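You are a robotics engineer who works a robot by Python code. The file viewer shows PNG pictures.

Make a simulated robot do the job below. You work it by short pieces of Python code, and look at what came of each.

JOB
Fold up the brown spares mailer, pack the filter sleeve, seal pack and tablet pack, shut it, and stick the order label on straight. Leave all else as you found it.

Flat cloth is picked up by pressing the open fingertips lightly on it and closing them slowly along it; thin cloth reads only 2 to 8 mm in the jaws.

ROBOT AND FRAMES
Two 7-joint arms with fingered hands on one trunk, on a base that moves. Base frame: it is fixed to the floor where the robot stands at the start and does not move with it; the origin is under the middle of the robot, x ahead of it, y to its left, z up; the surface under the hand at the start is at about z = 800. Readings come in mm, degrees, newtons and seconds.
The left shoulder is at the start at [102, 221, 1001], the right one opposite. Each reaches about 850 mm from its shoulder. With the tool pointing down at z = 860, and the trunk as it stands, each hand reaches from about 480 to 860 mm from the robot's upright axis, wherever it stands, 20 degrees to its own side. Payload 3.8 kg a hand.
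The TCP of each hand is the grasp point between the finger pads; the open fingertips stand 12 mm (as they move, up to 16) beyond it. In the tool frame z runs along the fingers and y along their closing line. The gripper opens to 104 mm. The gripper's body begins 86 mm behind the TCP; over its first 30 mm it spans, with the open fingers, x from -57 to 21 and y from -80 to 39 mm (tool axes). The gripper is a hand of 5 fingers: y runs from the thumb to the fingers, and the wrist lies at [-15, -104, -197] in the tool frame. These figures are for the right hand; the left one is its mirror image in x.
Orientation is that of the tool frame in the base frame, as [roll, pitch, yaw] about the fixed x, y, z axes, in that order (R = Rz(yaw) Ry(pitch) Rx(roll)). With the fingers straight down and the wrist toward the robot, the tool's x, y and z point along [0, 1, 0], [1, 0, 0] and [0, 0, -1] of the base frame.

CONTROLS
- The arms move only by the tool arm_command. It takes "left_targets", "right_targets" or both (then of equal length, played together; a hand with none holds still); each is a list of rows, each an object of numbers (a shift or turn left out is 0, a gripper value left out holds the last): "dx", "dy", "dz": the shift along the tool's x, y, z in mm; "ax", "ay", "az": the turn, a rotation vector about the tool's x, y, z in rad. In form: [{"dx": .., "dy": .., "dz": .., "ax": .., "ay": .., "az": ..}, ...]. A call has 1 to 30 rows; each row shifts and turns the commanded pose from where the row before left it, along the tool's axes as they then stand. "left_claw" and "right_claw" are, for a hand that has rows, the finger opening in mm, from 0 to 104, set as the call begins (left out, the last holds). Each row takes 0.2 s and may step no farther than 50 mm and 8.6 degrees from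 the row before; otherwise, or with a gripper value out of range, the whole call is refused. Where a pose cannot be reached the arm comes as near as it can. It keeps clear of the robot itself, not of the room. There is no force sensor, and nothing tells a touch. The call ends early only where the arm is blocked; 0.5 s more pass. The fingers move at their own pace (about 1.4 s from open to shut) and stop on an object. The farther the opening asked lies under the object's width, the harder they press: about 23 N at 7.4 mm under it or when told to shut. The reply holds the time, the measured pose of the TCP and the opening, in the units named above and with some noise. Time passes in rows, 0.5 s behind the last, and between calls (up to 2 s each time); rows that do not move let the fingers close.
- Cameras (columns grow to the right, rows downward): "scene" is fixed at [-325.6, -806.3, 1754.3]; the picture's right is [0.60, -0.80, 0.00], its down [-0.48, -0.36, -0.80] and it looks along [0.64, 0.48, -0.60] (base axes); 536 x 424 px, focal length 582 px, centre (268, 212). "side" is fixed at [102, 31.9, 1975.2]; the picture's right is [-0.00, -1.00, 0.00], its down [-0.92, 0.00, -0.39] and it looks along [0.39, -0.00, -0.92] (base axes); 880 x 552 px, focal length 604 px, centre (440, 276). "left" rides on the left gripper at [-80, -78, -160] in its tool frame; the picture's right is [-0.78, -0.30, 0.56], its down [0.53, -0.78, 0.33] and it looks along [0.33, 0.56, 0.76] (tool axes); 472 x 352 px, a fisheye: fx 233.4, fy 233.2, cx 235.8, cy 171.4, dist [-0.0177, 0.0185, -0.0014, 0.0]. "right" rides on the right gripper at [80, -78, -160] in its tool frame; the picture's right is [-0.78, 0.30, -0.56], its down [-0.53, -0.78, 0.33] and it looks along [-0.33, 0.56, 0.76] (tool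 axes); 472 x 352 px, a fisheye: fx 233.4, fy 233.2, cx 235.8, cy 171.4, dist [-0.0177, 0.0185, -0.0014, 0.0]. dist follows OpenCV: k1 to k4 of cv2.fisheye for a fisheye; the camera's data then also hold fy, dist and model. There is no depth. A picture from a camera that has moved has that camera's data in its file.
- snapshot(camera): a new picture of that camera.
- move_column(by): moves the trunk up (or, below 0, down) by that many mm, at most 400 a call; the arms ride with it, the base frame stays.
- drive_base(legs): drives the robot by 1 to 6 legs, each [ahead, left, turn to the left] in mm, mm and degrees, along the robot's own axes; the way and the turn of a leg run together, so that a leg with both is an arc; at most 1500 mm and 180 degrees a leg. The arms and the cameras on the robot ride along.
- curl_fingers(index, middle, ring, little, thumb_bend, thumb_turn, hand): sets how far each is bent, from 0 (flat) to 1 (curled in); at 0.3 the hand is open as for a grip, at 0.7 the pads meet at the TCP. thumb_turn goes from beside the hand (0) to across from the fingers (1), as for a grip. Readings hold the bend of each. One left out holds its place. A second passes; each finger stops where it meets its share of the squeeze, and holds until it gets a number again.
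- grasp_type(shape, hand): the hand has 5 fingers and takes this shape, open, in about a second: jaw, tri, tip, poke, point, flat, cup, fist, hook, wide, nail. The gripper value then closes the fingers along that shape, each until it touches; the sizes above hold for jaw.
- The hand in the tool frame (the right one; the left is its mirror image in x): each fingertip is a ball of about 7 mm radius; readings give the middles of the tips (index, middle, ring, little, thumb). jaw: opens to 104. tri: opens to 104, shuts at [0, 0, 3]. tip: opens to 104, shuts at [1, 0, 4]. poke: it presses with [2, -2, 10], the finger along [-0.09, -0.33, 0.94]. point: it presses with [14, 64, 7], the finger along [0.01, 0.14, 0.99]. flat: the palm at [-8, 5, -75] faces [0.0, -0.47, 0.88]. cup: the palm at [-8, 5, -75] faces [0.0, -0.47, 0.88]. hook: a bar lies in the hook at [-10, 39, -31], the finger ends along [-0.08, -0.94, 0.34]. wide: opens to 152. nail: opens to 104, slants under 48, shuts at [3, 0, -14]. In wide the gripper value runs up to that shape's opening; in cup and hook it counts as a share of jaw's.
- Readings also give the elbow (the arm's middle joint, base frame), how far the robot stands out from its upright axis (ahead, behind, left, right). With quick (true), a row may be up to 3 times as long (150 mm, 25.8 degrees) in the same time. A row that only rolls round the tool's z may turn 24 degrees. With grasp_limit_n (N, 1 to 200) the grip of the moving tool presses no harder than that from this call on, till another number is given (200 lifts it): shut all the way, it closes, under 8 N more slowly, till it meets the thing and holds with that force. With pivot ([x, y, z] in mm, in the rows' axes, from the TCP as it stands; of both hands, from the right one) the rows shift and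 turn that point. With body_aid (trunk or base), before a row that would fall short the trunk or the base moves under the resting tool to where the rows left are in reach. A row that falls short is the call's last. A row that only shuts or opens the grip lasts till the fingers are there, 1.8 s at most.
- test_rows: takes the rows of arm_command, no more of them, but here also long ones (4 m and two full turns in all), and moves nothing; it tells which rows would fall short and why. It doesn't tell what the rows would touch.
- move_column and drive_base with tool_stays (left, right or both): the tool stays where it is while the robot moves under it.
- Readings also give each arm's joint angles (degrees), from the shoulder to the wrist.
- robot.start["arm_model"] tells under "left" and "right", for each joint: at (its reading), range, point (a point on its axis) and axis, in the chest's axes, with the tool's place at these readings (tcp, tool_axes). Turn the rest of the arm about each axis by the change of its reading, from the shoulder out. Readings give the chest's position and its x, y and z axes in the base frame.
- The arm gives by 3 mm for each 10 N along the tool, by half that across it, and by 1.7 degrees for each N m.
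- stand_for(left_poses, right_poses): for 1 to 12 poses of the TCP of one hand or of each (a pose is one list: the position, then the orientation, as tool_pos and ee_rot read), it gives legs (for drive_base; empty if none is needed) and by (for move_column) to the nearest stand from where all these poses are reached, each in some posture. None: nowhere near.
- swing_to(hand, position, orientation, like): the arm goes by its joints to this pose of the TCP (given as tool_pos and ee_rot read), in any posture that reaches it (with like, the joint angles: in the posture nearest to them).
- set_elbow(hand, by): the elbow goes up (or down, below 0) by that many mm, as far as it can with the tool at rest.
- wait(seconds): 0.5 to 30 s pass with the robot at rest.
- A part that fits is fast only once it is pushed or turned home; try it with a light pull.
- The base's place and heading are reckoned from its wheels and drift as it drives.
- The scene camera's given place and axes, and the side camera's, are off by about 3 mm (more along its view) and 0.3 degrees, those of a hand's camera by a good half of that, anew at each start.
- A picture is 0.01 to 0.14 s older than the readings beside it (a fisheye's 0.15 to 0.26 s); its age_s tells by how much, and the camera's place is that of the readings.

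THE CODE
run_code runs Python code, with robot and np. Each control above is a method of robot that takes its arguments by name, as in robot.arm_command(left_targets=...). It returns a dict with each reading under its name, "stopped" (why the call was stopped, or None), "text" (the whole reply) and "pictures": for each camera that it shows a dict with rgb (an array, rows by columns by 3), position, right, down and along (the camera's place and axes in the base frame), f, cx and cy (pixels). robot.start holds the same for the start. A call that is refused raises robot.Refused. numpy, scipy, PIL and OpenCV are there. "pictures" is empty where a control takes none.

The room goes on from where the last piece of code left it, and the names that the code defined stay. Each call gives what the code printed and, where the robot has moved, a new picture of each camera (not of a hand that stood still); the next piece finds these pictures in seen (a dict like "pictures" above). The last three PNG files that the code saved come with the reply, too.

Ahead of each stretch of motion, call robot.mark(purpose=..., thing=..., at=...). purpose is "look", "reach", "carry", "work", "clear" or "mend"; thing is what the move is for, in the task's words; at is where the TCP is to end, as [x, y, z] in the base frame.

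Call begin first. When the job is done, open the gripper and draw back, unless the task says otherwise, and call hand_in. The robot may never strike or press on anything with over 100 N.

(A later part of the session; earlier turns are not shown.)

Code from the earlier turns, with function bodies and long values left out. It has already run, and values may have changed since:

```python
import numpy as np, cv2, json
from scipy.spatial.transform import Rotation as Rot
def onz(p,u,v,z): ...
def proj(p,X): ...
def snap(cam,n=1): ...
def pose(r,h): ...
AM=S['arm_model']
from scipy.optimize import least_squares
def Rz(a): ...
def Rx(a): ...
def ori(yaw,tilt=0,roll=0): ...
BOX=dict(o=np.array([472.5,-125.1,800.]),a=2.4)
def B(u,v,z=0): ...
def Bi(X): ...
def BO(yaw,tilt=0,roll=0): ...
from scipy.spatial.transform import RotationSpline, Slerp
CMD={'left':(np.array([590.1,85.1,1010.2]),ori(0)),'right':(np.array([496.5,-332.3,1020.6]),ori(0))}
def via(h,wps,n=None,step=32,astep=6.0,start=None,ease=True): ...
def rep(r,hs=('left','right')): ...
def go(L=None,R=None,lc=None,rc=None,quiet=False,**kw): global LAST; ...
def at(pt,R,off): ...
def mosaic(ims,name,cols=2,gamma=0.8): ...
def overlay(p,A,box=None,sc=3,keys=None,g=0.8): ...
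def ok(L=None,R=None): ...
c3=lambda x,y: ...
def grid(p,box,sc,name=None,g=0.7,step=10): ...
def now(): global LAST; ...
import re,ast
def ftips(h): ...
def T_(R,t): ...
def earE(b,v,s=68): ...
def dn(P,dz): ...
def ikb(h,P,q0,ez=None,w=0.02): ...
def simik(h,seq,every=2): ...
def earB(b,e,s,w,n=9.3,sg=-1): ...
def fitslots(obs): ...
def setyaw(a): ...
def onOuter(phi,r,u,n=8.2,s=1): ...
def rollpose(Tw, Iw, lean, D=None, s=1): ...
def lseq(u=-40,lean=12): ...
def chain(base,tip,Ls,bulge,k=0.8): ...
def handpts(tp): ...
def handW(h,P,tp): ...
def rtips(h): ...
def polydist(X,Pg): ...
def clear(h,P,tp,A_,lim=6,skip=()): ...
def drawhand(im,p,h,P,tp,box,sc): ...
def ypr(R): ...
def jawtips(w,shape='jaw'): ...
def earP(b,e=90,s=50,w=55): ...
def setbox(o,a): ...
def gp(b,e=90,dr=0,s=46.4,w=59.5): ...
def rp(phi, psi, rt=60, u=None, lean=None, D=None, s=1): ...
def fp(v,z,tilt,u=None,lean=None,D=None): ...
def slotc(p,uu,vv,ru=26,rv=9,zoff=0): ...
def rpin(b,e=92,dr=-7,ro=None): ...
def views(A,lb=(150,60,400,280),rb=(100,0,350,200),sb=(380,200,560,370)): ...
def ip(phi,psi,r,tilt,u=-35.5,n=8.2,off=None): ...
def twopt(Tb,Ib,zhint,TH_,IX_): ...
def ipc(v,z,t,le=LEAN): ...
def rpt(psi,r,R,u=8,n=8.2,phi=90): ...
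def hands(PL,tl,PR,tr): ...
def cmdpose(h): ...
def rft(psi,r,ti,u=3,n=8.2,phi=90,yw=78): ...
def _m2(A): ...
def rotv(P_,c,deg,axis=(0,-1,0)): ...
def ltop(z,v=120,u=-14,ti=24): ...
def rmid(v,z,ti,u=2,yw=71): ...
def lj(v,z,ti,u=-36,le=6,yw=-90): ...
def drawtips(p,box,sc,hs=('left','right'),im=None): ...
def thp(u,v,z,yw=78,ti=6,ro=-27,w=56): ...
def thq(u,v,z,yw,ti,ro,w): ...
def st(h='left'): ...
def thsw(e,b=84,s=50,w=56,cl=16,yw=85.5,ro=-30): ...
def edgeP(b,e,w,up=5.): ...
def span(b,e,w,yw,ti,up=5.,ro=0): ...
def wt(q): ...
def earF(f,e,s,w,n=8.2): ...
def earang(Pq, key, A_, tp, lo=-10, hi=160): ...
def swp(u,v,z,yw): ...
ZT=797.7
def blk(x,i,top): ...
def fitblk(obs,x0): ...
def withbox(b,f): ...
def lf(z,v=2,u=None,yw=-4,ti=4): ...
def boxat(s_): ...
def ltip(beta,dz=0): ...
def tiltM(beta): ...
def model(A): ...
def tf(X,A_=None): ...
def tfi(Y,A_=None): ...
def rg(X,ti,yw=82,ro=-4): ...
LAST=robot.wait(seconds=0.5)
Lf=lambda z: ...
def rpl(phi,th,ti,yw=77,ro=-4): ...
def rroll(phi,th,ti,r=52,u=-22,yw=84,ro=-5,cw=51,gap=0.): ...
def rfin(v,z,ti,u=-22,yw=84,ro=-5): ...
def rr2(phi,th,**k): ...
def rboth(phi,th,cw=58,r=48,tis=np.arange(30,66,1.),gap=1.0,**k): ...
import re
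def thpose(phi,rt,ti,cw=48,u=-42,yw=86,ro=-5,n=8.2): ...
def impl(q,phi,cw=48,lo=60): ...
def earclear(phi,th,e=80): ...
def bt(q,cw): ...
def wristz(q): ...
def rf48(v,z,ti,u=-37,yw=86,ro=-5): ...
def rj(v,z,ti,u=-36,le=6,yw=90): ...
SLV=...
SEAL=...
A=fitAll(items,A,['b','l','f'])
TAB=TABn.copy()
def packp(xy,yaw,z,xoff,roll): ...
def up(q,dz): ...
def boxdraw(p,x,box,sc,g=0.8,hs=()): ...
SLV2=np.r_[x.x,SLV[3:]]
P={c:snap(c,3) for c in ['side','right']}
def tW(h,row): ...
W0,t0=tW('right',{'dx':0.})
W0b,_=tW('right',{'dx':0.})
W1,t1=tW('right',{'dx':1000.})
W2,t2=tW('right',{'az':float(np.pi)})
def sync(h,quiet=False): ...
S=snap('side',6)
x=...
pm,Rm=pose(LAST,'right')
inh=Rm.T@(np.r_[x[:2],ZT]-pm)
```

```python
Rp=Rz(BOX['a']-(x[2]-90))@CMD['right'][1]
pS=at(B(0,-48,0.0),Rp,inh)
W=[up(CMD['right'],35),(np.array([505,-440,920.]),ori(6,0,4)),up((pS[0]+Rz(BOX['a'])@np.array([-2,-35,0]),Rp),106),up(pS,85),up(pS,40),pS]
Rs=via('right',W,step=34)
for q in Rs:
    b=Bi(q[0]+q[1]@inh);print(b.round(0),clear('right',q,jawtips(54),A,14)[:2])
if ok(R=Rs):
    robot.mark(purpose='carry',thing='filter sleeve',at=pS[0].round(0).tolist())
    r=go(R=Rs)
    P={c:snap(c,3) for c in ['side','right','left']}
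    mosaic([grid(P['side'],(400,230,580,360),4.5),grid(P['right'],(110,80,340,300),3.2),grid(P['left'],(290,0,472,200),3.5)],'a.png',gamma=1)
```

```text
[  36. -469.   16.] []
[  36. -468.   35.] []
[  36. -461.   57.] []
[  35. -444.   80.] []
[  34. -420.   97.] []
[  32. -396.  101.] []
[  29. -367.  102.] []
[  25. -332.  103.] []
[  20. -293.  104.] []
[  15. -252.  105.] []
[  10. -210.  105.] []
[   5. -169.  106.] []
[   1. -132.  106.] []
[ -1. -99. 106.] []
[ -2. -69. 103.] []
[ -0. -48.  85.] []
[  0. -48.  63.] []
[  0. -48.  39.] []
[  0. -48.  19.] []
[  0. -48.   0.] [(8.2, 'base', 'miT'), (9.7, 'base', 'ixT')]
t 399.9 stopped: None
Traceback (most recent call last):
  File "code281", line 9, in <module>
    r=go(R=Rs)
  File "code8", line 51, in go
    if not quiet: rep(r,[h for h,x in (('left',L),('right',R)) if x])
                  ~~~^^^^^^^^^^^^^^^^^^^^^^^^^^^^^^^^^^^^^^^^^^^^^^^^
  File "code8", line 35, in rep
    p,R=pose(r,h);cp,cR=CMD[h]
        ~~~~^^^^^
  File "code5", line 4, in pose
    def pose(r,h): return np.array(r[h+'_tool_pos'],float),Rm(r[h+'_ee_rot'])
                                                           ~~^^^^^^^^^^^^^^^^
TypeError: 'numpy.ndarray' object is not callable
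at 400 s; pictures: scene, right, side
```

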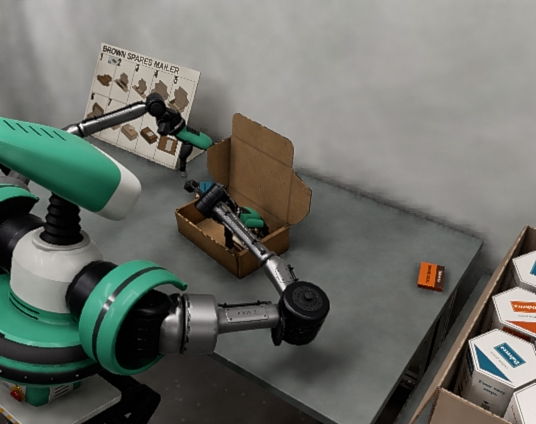

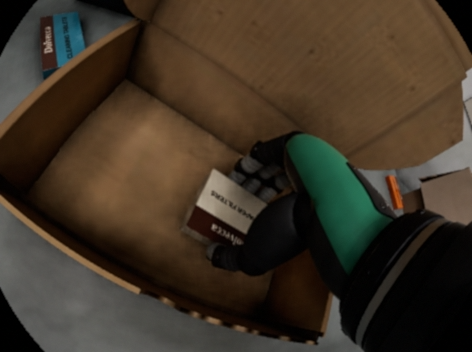

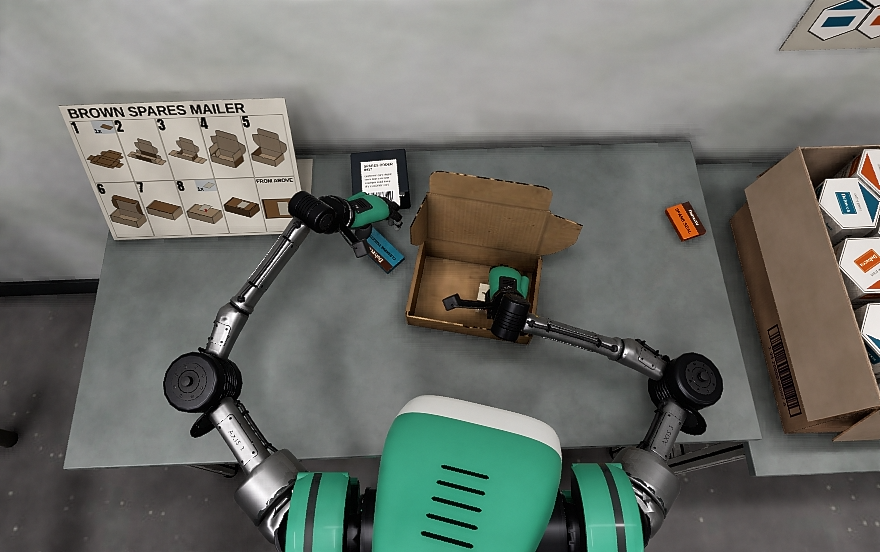

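```python
def Rm(e): return Rot.from_euler('xyz',e,degrees=True).as_matrix()
rep(LAST);print(Bi(pose(LAST,'right')[0]+pose(LAST,'right')[1]@inh))
gE=packp(SEAL[:2],SEAL[2],ZT+13,-6,4)
W=[up(pS,50),(pS[0]+np.array([0,0,95.])+Rz(BOX['a'])@np.array([-6,-25,0]),Rp),(B(-10,-190,118),ori(2,0,4)),(np.array([660,-430,900.]),ori(16,0,4)),up(gE,52),up(gE,26),gE]
Rs=via('right',W,step=34)
for q in Rs: print(q[0].round(0),clear('right',q,jawtips(100),A,14)[:2])
print(ok(R=Rs));simik('right',Rs,4)
```

```text
t 399.9 stopped: None
  left box [ 62.5 205.6  82.3] err [-1.2  0.  -1. ] rot err [ 0.1 -0.   0.2] w 71.4 q [109  47 -78  83  98 -68  -8] elb [ 323  414 1007]
  right box [ -1.  -39.4  18.9] err [ 0.1  2.  -0.9] rot err [ 0.2 -0.1  0.4] w 51.3 q [ 91  41 -70 121  46 -96  81] elb [ 331 -391  940]
[ -0.2 -46.   -0.9]
[540. -78. 840.] []
[540. -78. 859.] []
[539. -79. 880.] []
[534. -90. 906.] []
[ 528. -107.  915.] []
[ 520. -132.  917.] []
[ 512. -165.  917.] []
[ 505. -203.  918.] []
[ 505. -237.  918.] []
[ 516. -270.  917.] []
[ 537. -302.  915.] []
[ 564. -334.  913.] []
[ 594. -363.  910.] []
[ 623. -391.  906.] []
[ 649. -417.  902.] []
[ 670. -441.  898.] []
[ 693. -468.  890.] []
[ 712. -489.  879.] []
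[ 722. -499.  867.] []
[ 723. -500.  851.] []
[ 723. -500.  830.] []
[ 723. -500.  811.] [(1.2, 'table', 'miT')]
right hand would fall short: row 19 (row 19: the arm is stretched; short by 14.0 mm and 1.0 degrees; the last pose is in reach with the trunk moved by -50.0 mm; with body_aid the robot looks for a place from which the rows are in reach)
right 
False
0 [ 93.  41. -68. 121.  48. -98.  80.] 0.0 [ 335. -390.  948.]
4 [  99.   44.  -60.  122.   59. -104.   75.] 0.0 [ 329. -405.  978.]
8 [ 91.  76. -49. 128.  76. -83.  48.] 0.0 [ 197. -498.  992.]
12 [ 89.  74. -50.  98.  84. -74.  11.] 0.0 [ 202. -496.  986.]
16 [101.  52. -51.  46.  84. -78. -27.] 0.0 [ 300. -437.  992.]
20 [107.  37. -54.  11.  86. -72. -50.] 7.4 [ 348. -379. 1013.]
21 [105.  37. -54.  11.  87. -70. -51.] 7.1 [ 348. -379. 1004.]
at 400 s; pictures: scene, side
```

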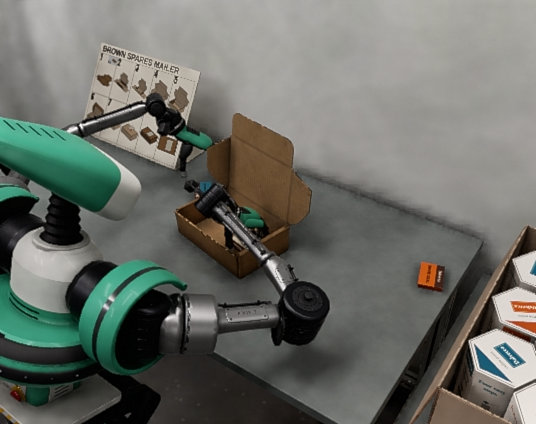

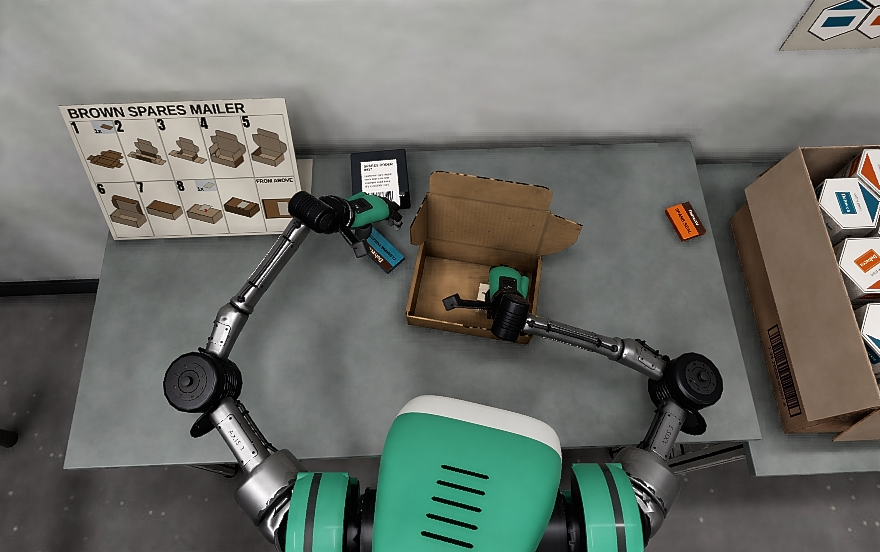

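```python
for yw,ro in [(SEAL[2]-90,4),(SEAL[2]-90,6),(SEAL[2],-4),(SEAL[2],-8)]:
    gE=packp(SEAL[:2],yw,ZT+13,-6,ro)
    W=[up(pS,50),(pS[0]+np.array([0,0,95.])+Rz(BOX['a'])@np.array([-6,-25,0]),Rp),(B(-10,-190,118),ori(-10+(yw+10)*0.3,0,ro)),(np.array([660,-430,900.]),ori(-10+(yw+10)*0.85,0,ro)),up(gE,52),up(gE,26),gE]
    Rs=via('right',W,step=34)
    print(round(yw),ro,ok(R=Rs),min([c[0] for q in Rs[:-1] for c in clear('right',q,jawtips(78),A,30)]));simik('right',Rs,30)
print(AM['right']['range'])
```

```text
-70 4 True 20.2
0 [ 93.  41. -68. 121.  48. -98.  80.] 0.0 [ 335. -389.  948.]
21 [ 99.  40. -65.  43.  37. -81.  72.] 0.0 [ 341. -387.  974.]
-70 6 True 20.1
0 [ 93.  41. -68. 121.  48. -98.  80.] 0.0 [ 335. -389.  948.]
21 [ 98.  42. -64.  46.  37. -81.  74.] 0.0 [ 335. -396.  971.]
20 -4 True 20.2
0 [ 93.  41. -68. 121.  48. -98.  80.] 0.0 [ 335. -390.  948.]
21 [ 97.  46. -52.  33.  81. -67. -42.] 0.0 [ 322. -413.  976.]
20 -8 True 20.2
0 [ 93.  41. -68. 121.  48. -98.  80.] 0.0 [ 335. -390.  948.]
21 [ 95.  49. -54.  41.  80. -64. -38.] 0.0 [ 308. -426.  968.]
[[-66.0, 170.0], [-23.0, 147.0], [-147.0, 147.0], [2.0, 144.0], [-164.0, 164.0], [-115.0, 115.0], [-172.0, 172.0]]
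at 400 s; pictures: scene, side
```

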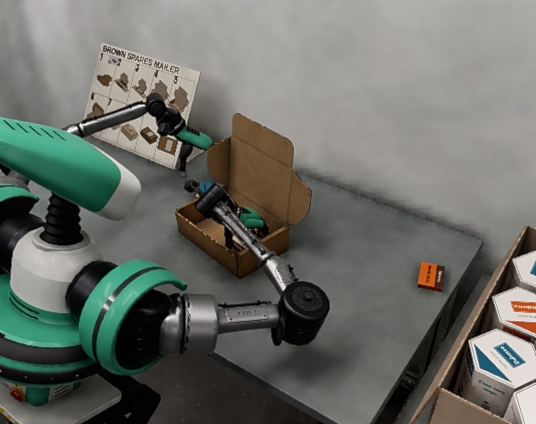

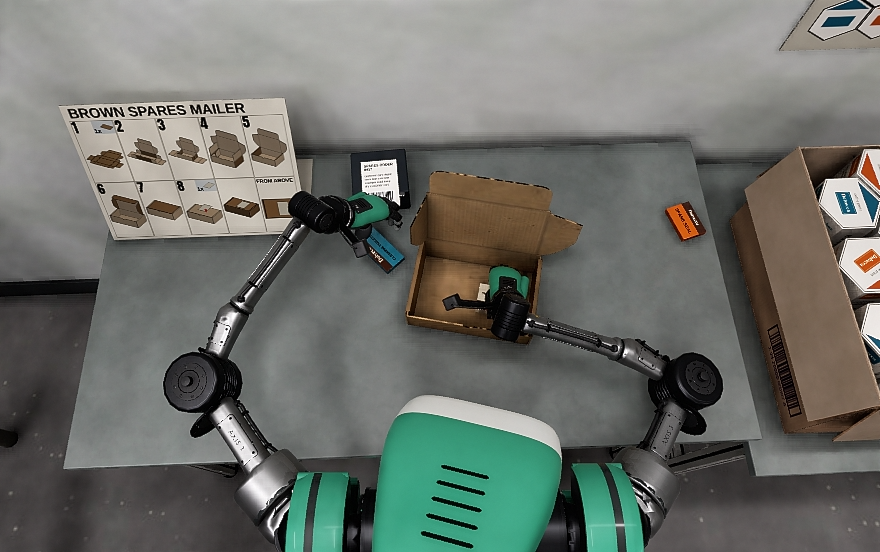

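```python
robot.mark(purpose='clear',thing='filter sleeve',at=up(pS,95)[0].round(0).tolist())
r=go(R=[CMD['right']],rc=80);print(r['right_width'])
yw=SEAL[2]-90;gE=packp(SEAL[:2],yw,ZT+13,-6,4)
W=[up(pS,50),(pS[0]+np.array([0,0,95.])+Rz(BOX['a'])@np.array([-6,-25,0]),Rp),(B(-10,-190,118),ori(-28,0,4)),(np.array([660,-430,900.]),ori(-61,0,4)),up(gE,52),up(gE,34)]
Rs=via('right',W,step=36)
if r['right_width']>72:
    robot.mark(purpose='reach',thing='seal pack',at=gE[0].round(0).tolist())
    r=go(R=Rs)
    P={c:snap(c,3) for c in ['side','right','left']}
    mosaic([grid(P['side'],(400,230,580,360),4.5),boxdraw(P['right'],SEAL,(130,120,330,300),4)],'a.png',gamma=1)
```

```text
t 401.3 stopped: None
  right box [ -0.6 -39.9  17.3] err [ 0.4  1.4 -2.5] rot err [ 0.2 -0.1  0.4] w 80.4 q [ 91  41 -70 121  46 -96  81] elb [ 332 -390  939]
80.4
t 405.9 stopped: None
  right box [ 264.9 -426.2   42.9] err [ 0.8 -1.1 -1.8] rot err [-0.2  0.2  0.1] w 80.5 q [103  39 -65  42  37 -84  70] elb [ 343 -385  990]
at 406 s; pictures: scene, right, side, a.png
```

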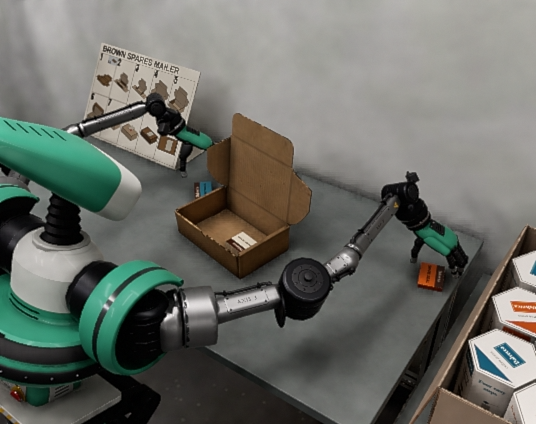

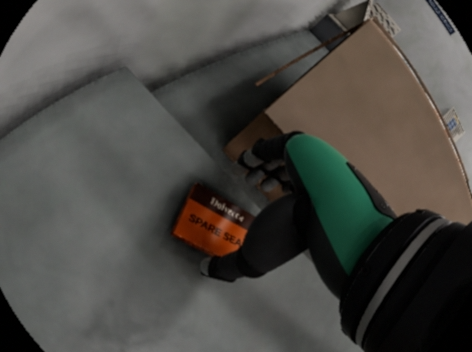

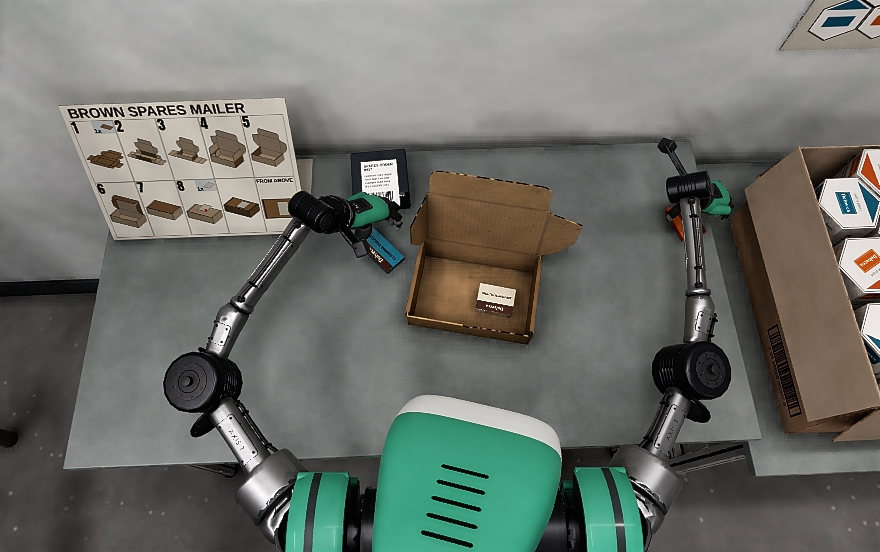

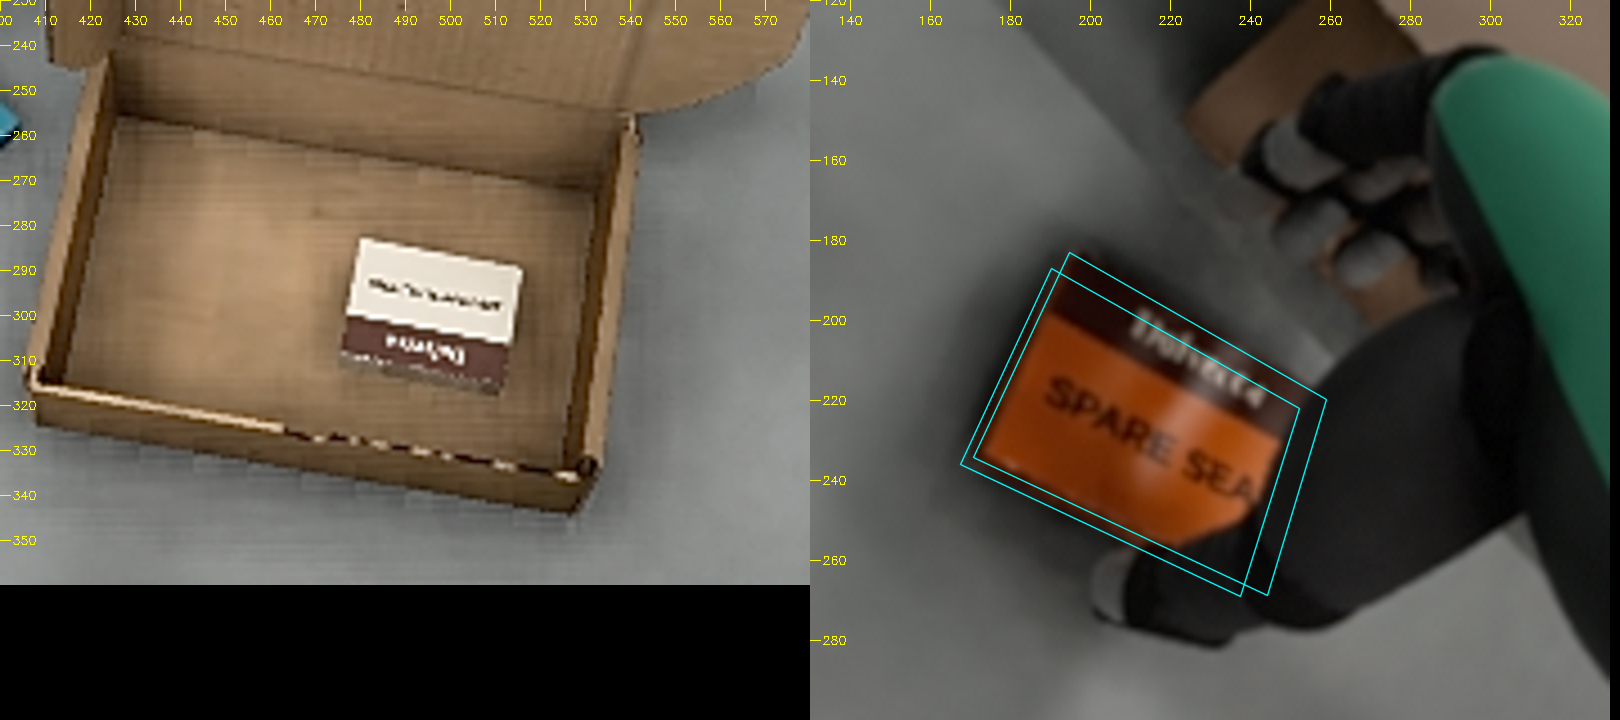

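```python
gE=packp(SEAL[:2]+[-0.3,0.5],yw,ZT+14.3,-6,4)
r=go(R=via('right',[gE],n=3),quiet=True)
r=go(R=[gE],rc=44);print(r['right_tool_pos'],r['right_fingertips'])
P={c:snap(c,3) for c in ['side','right']}
mosaic([grid(P['side'],(465,270,530,330),10),boxdraw(P['right'],SEAL,(130,120,330,300),4,g=0.6)],'a.png',gamma=1)
```

```text
t 408.2 stopped: None
  right box [ 263.4 -426.3   12.6] err [-0.4 -1.4  0.6] rot err [-0.1 -0.  -0. ] w 50.8 q [ 99  40 -64  44  37 -82  72] elb [ 339 -390  975]
[729.7, -504.7, 812.6] [[6.3, 34.4, 4.3], [-10.8, 33.2, 4.2], [-26.9, 32.9, 1.0], [-41.4, 31.5, -11.1], [1.5, -31.5, 2.7]]
at 408 s; pictures: scene, right, side, a.png
```

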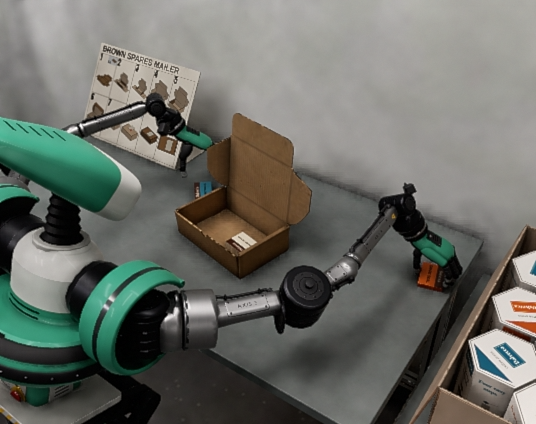

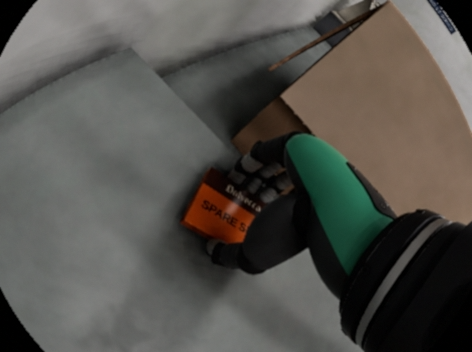

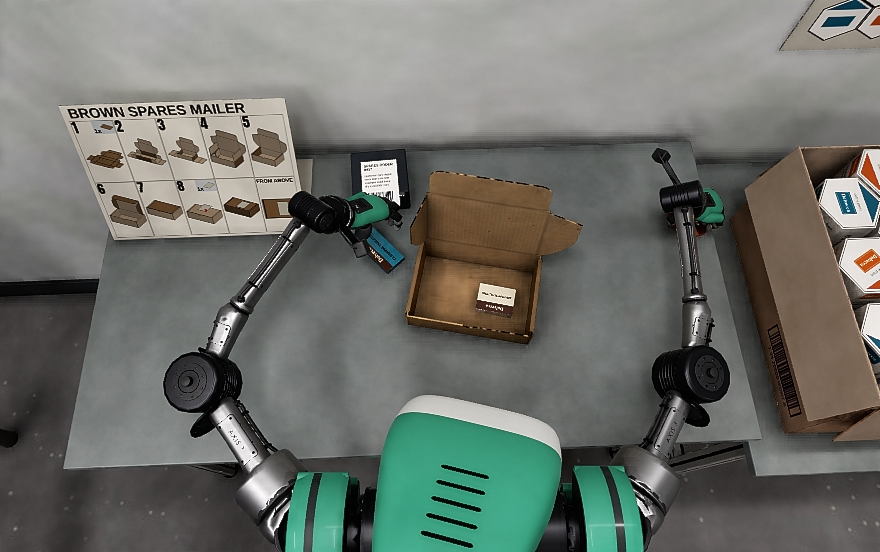

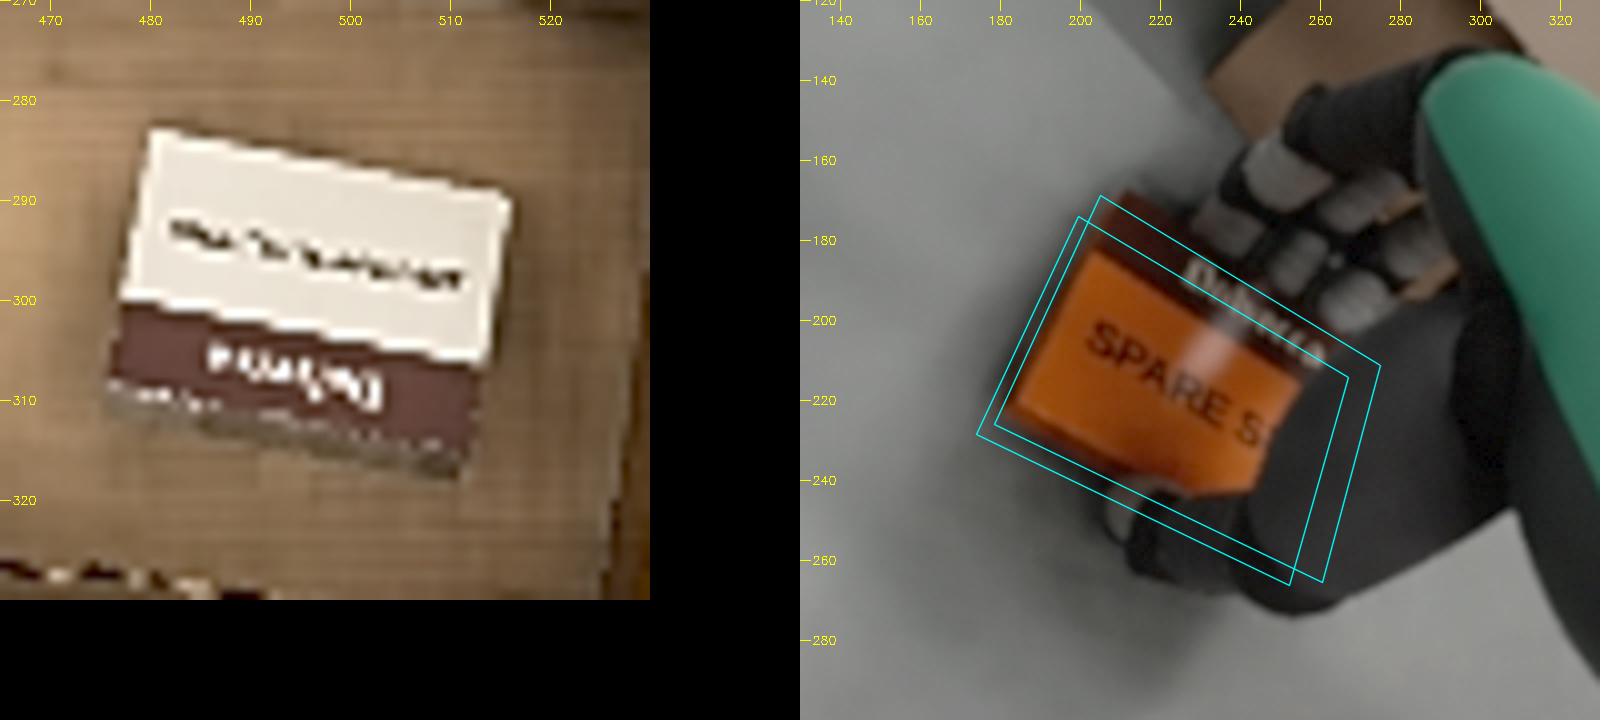

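```python
cs=np.array([onz(P['side'],u,v,800+18.6) for u,v in [(480,282.7),(516.3,289.3),(511.3,315.3),(475.7,308.3)]]);print([Bi(c).round(1) for c in cs],Bi(cs.mean(0)))
pm_,Rm_=pose(LAST,'right');inh=Rm_.T@(np.r_[SEAL[:2],ZT]-pm_)+[-1.5,1.0,0];print(inh)
Rp=Rz(BOX['a']-yw)@CMD['right'][1]
cb=Bi(cs.mean(0));pE=at(B(cb[0],cb[1]-2,18.6+1.5),Rp,inh)
W=[up(CMD['right'],30),(np.array([680,-450,900.]),ori(-63,0,4)),(B(-4,-200,120),ori(-27,0,4)),up((pE[0]+Rz(BOX['a'])@np.array([-3,-30,0]),Rp),85),up(pE,62),up(pE,28),pE]
Rs=via('right',W,step=35)
print([(Bi(q[0]+q[1]@inh).round(0).tolist(),clear('right',q,jawtips(54),A,14)[:1]) for q in Rs])
if ok(R=Rs):
    robot.mark(purpose='carry',thing='seal pack',at=pE[0].round(0).tolist())
    r=go(R=Rs[:3],quiet=True);print(r['right_width'])
    if r['right_width']>48.5: r=go(R=Rs[3:])
    P={c:snap(c,3) for c in ['side','right','left']}
    mosaic([grid(P['side'],(400,230,580,360),4.5),grid(P['right'],(110,80,340,300),3.2),grid(P['left'],(290,0,472,200),3.5)],'a.png',gamma=1)
```

```text
[array([27.8, -9.1, 18.6]), array([ 26.8, -84.9,  18.6]), array([-31.2, -82.4,  18.6]), array([-29.3,  -9.2,  18.6])] [ -1.5 -46.4  18.6]
[-7.5  0.4 14.5]
[([258.0, -428.0, 18.0], []), ([257.0, -428.0, 35.0], []), ([247.0, -421.0, 53.0], []), ([228.0, -407.0, 70.0], []), ([206.0, -391.0, 83.0], []), ([184.0, -374.0, 88.0], []), ([156.0, -356.0, 92.0], []), ([122.0, -336.0, 96.0], []), ([86.0, -313.0, 100.0], []), ([51.0, -287.0, 102.0], []), ([22.0, -259.0, 104.0], []), ([1.0, -228.0, 105.0], []), ([-7.0, -195.0, 105.0], []), ([-9.0, -159.0, 105.0], []), ([-7.0, -123.0, 105.0], []), ([-5.0, -92.0, 105.0], []), ([-3.0, -66.0, 101.0], []), ([-1.0, -48.0, 82.0], []), ([-1.0, -48.0, 61.0], []), ([-1.0, -48.0, 40.0], []), ([-1.0, -48.0, 20.0], [])]
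50.5
t 413.6 stopped: None
  right box [ -1.4 -43.4  34.8] err [ 0.2 -1.6 -0.3] rot err [0.3 0.1 0.1] w 49.4 q [ 94  42 -69 122  48 -97  82] elb [ 334 -397  950]
at 414 s; pictures: scene, right, side, a.png
```

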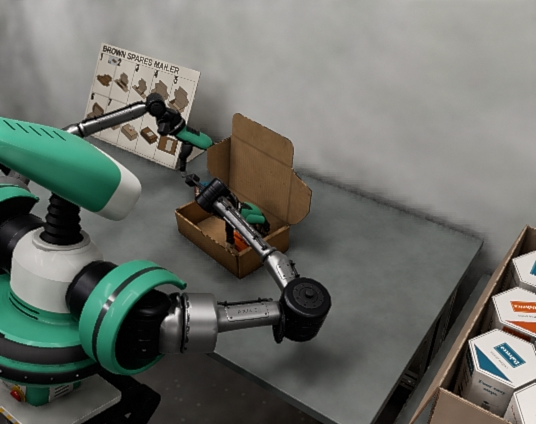

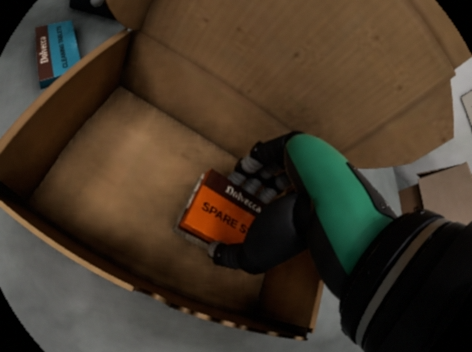

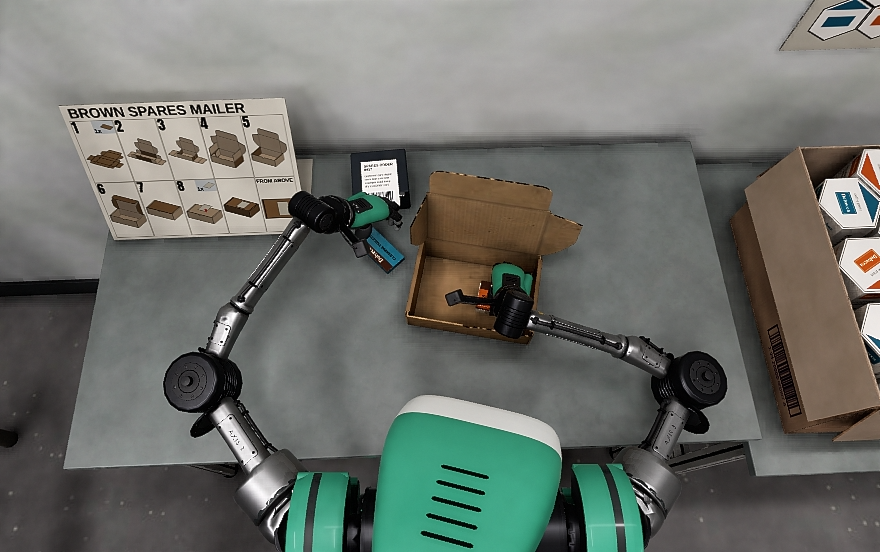

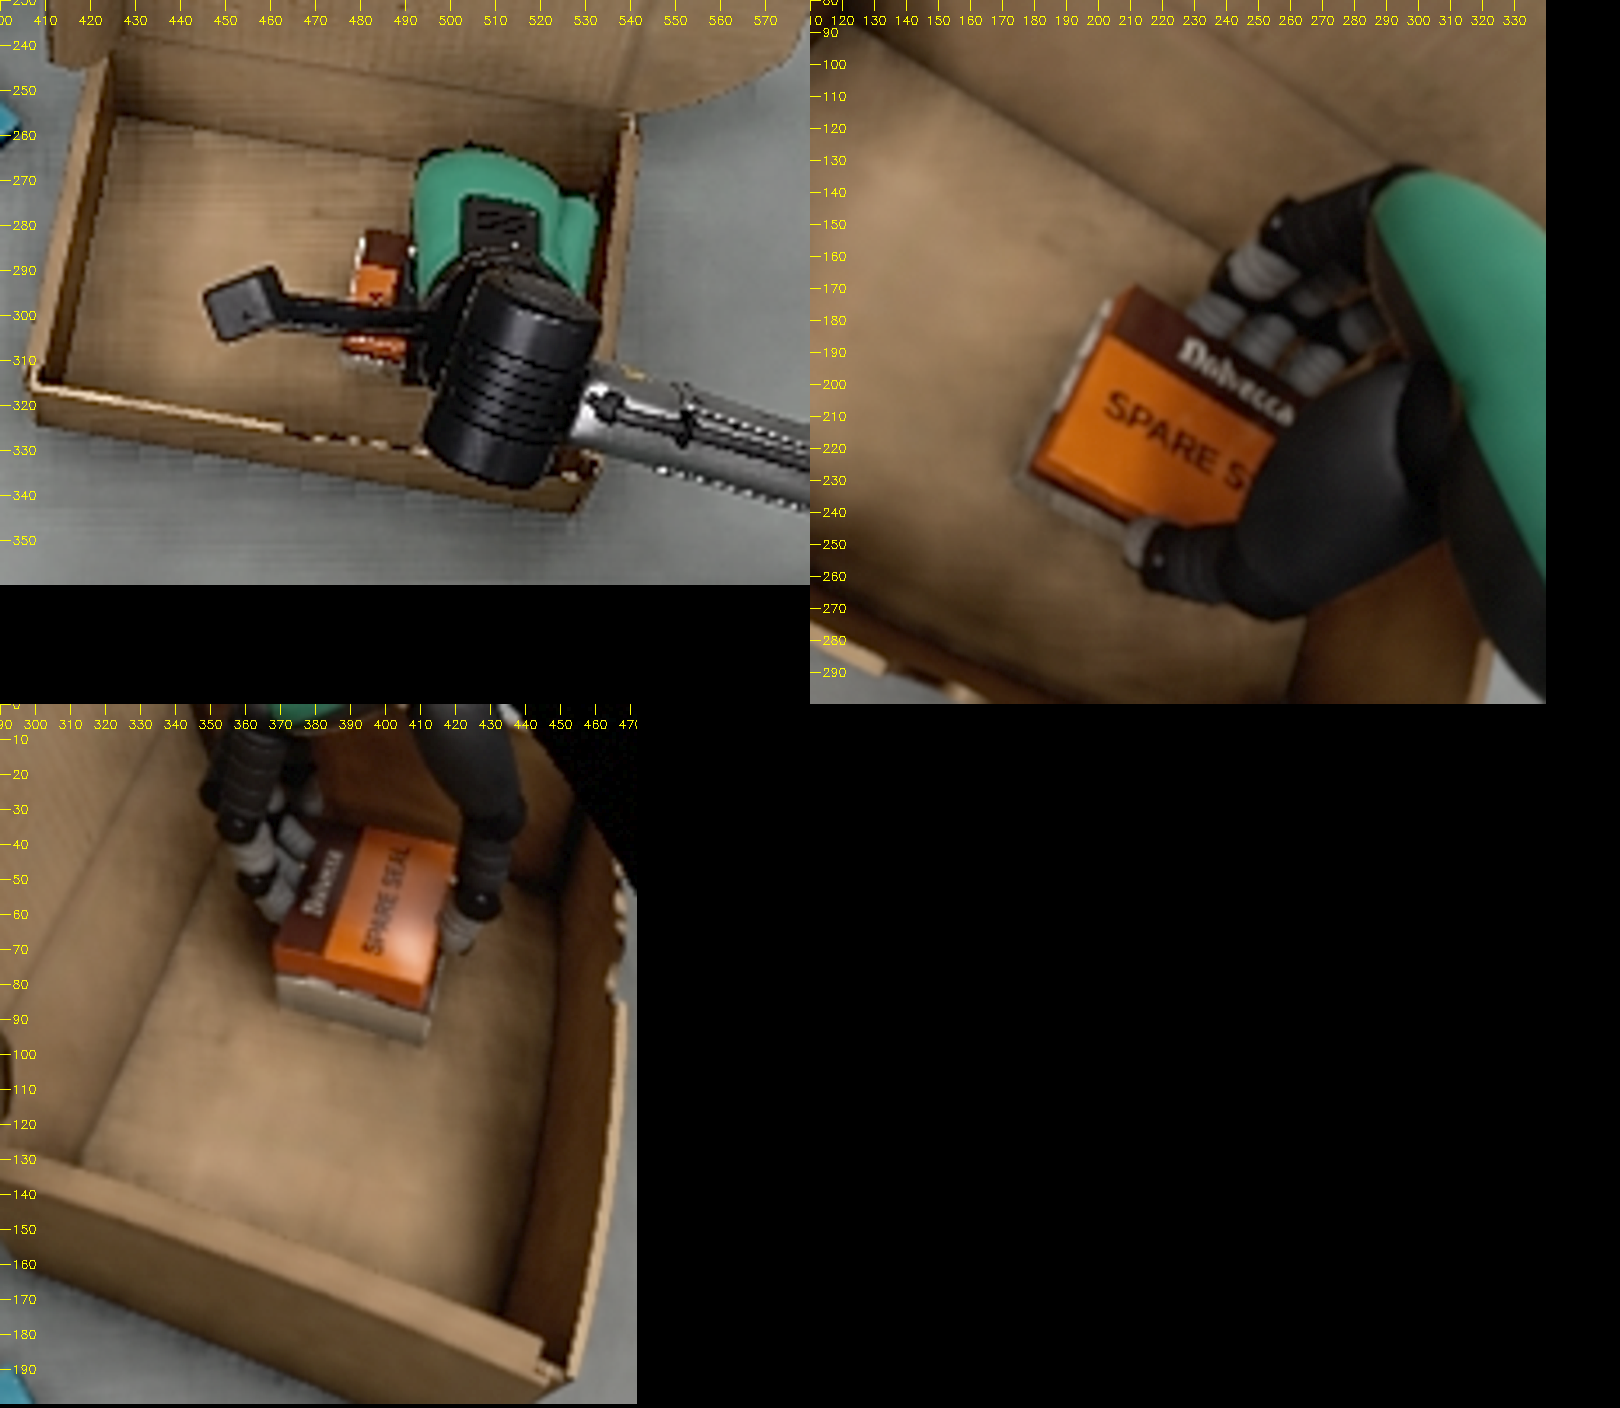

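```python
def lidf(al,b=84.2):
    H=np.array([79+73.5*np.cos(np.radians(b)),0,73.5*np.sin(np.radians(b))]);a=np.radians(al)
    return H,np.array([-np.cos(a),0,np.sin(a)]),np.array([-np.sin(a),0,-np.cos(a)])
def tuckf(al,t,b=84.2):
    H,es,en=lidf(al,b);a=np.radians(al-t);return H+153*es,np.array([-np.cos(a),0,np.sin(a)]),np.array([np.sin(a),0,np.cos(a)])
VV=np.array([0,1.,0])
def onTuck(al,t,r_,v,n=0,b=84.2):
    Cc,et,no=tuckf(al,t,b);return B(*(Cc+r_*et+n*no+v*VV))
def onFlap(al,de,s,w,sg=-1,n=8.15,b=84.2):
    H,es,en=lidf(al,b);d=np.radians(de);return B(*(H+s*es+w*np.sin(d)*en+sg*(111.7+w*np.cos(d))*VV+n*(-np.cos(d)*en+sg*np.sin(d)*VV)))
def AL(al,b=84.2,**k): return dict(A,b=b,l=180-b-al,**k)
def tpin(t,ga=60,ep=0,al=95.8,r_=48,v=-84,back=0):
    Cc,et,no=tuckf(al,t);g=np.radians(ga);z=-et*np.cos(g)+VV*np.sin(g);R_=Rz(BOX['a'])@np.array([np.cross(no,z),no,z]).T@Rx(ep)
    q=at(onTuck(al,t,r_,v),R_,(0,-0.5,3));return (q[0]-R_[:,2]*back,R_)
print(model(AL(50,t=40))['t'].round(0)[[0,3]],Bi(onTuck(50,40,68.5,-89)),model(AL(50,dR=70))['dR'][4].round(0),Bi(onFlap(50,70,67.5,64.3,n=0)))
tabp=at(B(0,50,0),BO(0,0,-4),(9,0,14.3));hold=(tabp[0]+[0,0,-3],tabp[1])
for ep in(-25,25): print(ep,wristz(tpin(112,ep=ep)),wristz(tpin(0,ep=ep)))
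```

```text
[[ -12. -108.  190.]
 [ -79.  -89.  202.]] [-79.4 -89.  202.2] [  -3. -134.   86.] [  -3.2 -133.7   86. ]
-25 [  52. -211.   25.] [ -65. -211.  347.]
25 [ -37. -286.  175.] [ 108. -286.  373.]
at 414 s; pictures: none, as the robot has not moved
```

```python
ga=55
pre=tpin(0,ga,-18,back=48)
Rp=CMD['right'][1]
Wp=[up(pE,45),(pE[0]+np.array([0,0,95.])+Rz(BOX['a'])@np.array([-14,-20,0]),Rp),(B(0,-150,220),Slerp([0,1],Rot.from_matrix([Rp,pre[1]]))(0.55).as_matrix()),(pre[0]+Rz(BOX['a'])@np.array([-25,-22,-4.]),pre[1]),pre]
Rgo=via('right',Wp,step=35,astep=7)
print(len(Rgo),[clear('right',q,jawtips(60),A,12)[:1] for q in Rgo])
TK=[(0,-18),(20,-14),(45,-5),(70,7),(92,17),(112,25)]
Rfold=via('right',[tpin(0,ga,-18)]+[tpin(t,ga,e) for t,e in TK[1:]],start=pre,step=14,astep=7)
for t,e in TK:
    q=tpin(t,ga,e);print(t,e,wristz(q),clear('right',q,jawtips(2),dict(A,t=t),6),hands(hold,jawtips(66),q,jawtips(2)))
print(ok(R=Rgo+Rfold));simik('right',Rgo+Rfold,3)
```

```text
14 [[], [], [], [], [], [], [], [], [], [], [], [], [], []]
0 -18 [ -45. -222.  367.] [(-1.3, 't', 'thT'), (1.1, 't', 'riT'), (1.5, 't', 'miT'), (1.6, 't', 'ixT')] 167.0
20 -14 [ -75. -231.  317.] [(-1.5, 't', 'thT'), (1.8, 't', 'riT'), (1.9, 't', 'miT'), (2.0, 't', 'ixT')] 144.0
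45 -5 [ -83. -248.  261.] [(-1.5, 't', 'thT'), (2.2, 't', 'miT'), (2.3, 't', 'ixT'), (2.7, 't', 'riT')] 124.0
70 7 [ -73. -266.  223.] [(-1.5, 't', 'thT'), (1.8, 't', 'miT'), (1.9, 't', 'ixT'), (3.2, 't', 'riT')] 113.0
92 17 [ -63. -274.  196.] [(-1.5, 't', 'thT'), (1.1, 't', 'miT'), (1.2, 't', 'ixT'), (2.8, 't', 'th2'), (3.1, 't', 'riT')] 109.0
112 25 [ -54. -277.  170.] [(-1.5, 't', 'thT'), (0.0, 't', 'th2'), (0.1, 't', 'miT'), (0.2, 't', 'ixT'), (2.6, 't', 'riT')] 107.0
True
0 [ 95.  40. -68. 121.  50. -99.  82.] 0.0 [ 338. -390.  959.]
3 [ 102.   41.  -62.  122.   59. -106.   80.] 0.0 [ 340. -394.  987.]
6 [ 96.  62. -45. 128.  70. -92.  80.] 0.0 [ 258. -470.  990.]
9 [ 93.  70. -36. 124.  76. -76.  86.] 0.0 [ 218. -491.  995.]
12 [ 93.  64. -37. 115.  71. -69.  89.] 0.0 [ 247. -476.  986.]
15 [ 94.  57. -41. 112.  65. -69.  91.] 0.0 [ 277. -456.  981.]
18 [ 93.  55. -43. 112.  61. -68.  93.] 0.0 [ 286. -449.  975.]
21 [ 83.  64. -40. 123.  47. -49.  94.] 0.0 [ 244. -475.  959.]
24 [ 67.  71. -36. 128.  25. -24.  95.] 0.0 [ 202. -492.  947.]
27 [ 52.  70. -26. 126.   6.  -7.  89.] 0.0 [ 186. -491.  923.]
30 [ 43.  65. -20. 124.  -4.   3.  79.] 0.0 [ 182. -482.  894.]
33 [ 39.  60. -17. 122. -11.  10.  69.] 0.0 [ 181. -472.  871.]
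at 414 s; pictures: scene, side
```

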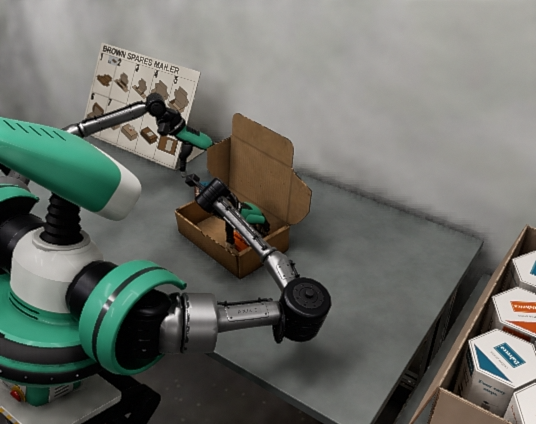

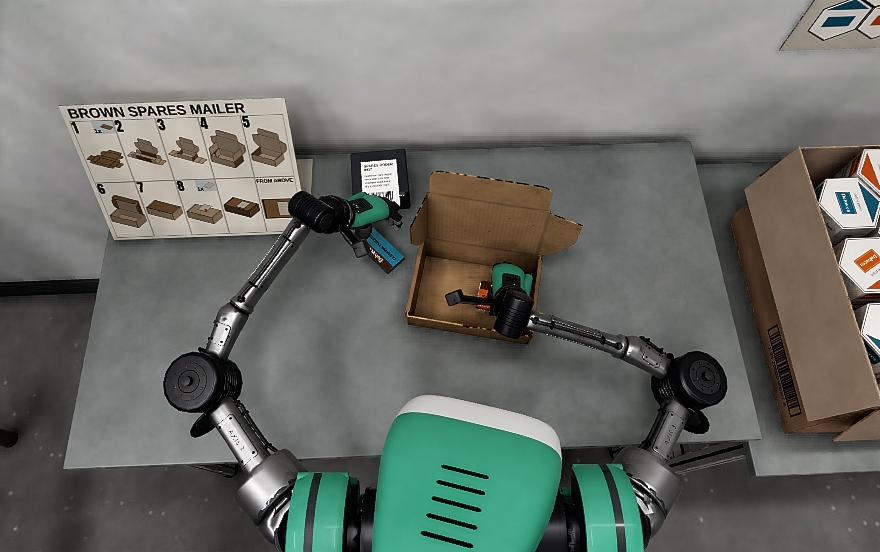

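```python
robot.mark(purpose='clear',thing='seal pack',at=pre[0].round(0).tolist())
r=go(R=[CMD['right']],rc=74,quiet=True);print(r['right_width'])
gT=packp(TAB[:2],TAB[2]-90,ZT+13.8,9,-4)
Ls=via('left',[up(gT,35),gT],n=8)
if r['right_width']>68:
    robot.mark(purpose='reach',thing='tablet pack',at=gT[0].round(0).tolist())
    r=go(L=Ls,R=Rgo[:8])
    r=go(L=[gT]*len(Rgo[8:]),R=Rgo[8:],lc=37,rc=50,grasp_limit_n=12);print(r['left_tool_pos'],r['left_fingertips'])
    P={c:snap(c,3) for c in ['side','right','left']}
    mosaic([grid(P['side'],(400,230,580,360),4.5),overlay(P['right'],A,(100,80,350,300),3.2,keys=['t','l','dR']),boxdraw(P['left'],TAB,(150,120,350,300),4)],'a.png',gamma=1)
```

```text
73.5
t 416.9 stopped: None
  left box [ 65.2 205.1  11.9] err [ 0.7 -0.   0.4] rot err [-0.1 -0.1  0.1] w 71.3 q [103  48 -81  86  96 -59 -10] elb [317 418 982]
  right box [  -0.7 -151.   212.9] err [-0.8 -2.6 -1.5] rot err [ 0.1 -0.1  0.3] w 74.2 q [ 96  71 -43 129  76 -82  81] elb [ 216 -492  999]
t 418.7 stopped: None
  left box [ 64.8 204.9  11.8] err [ 0.3 -0.2  0.3] rot err [-0.1 -0.1  0.1] w 43.6 q [103  48 -81  86  96 -58 -11] elb [319 418 985]
  right box [  94.6 -123.   301.7] err [ 0.4  0.8 -0.7] rot err [0.1 0.2 0.1] w 49.8 q [ 96  60 -41 112  69 -69  90] elb [ 265 -468  990]
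[649.4, 152.1, 811.8] [[-6.3, 28.1, 3.4], [11.1, 28.9, 3.1], [27.3, 29.7, -0.1], [43.1, 23.9, -12.1], [-0.1, -31.1, 2.1]]
at 419 s; pictures: scene, right, left, side, a.png
```

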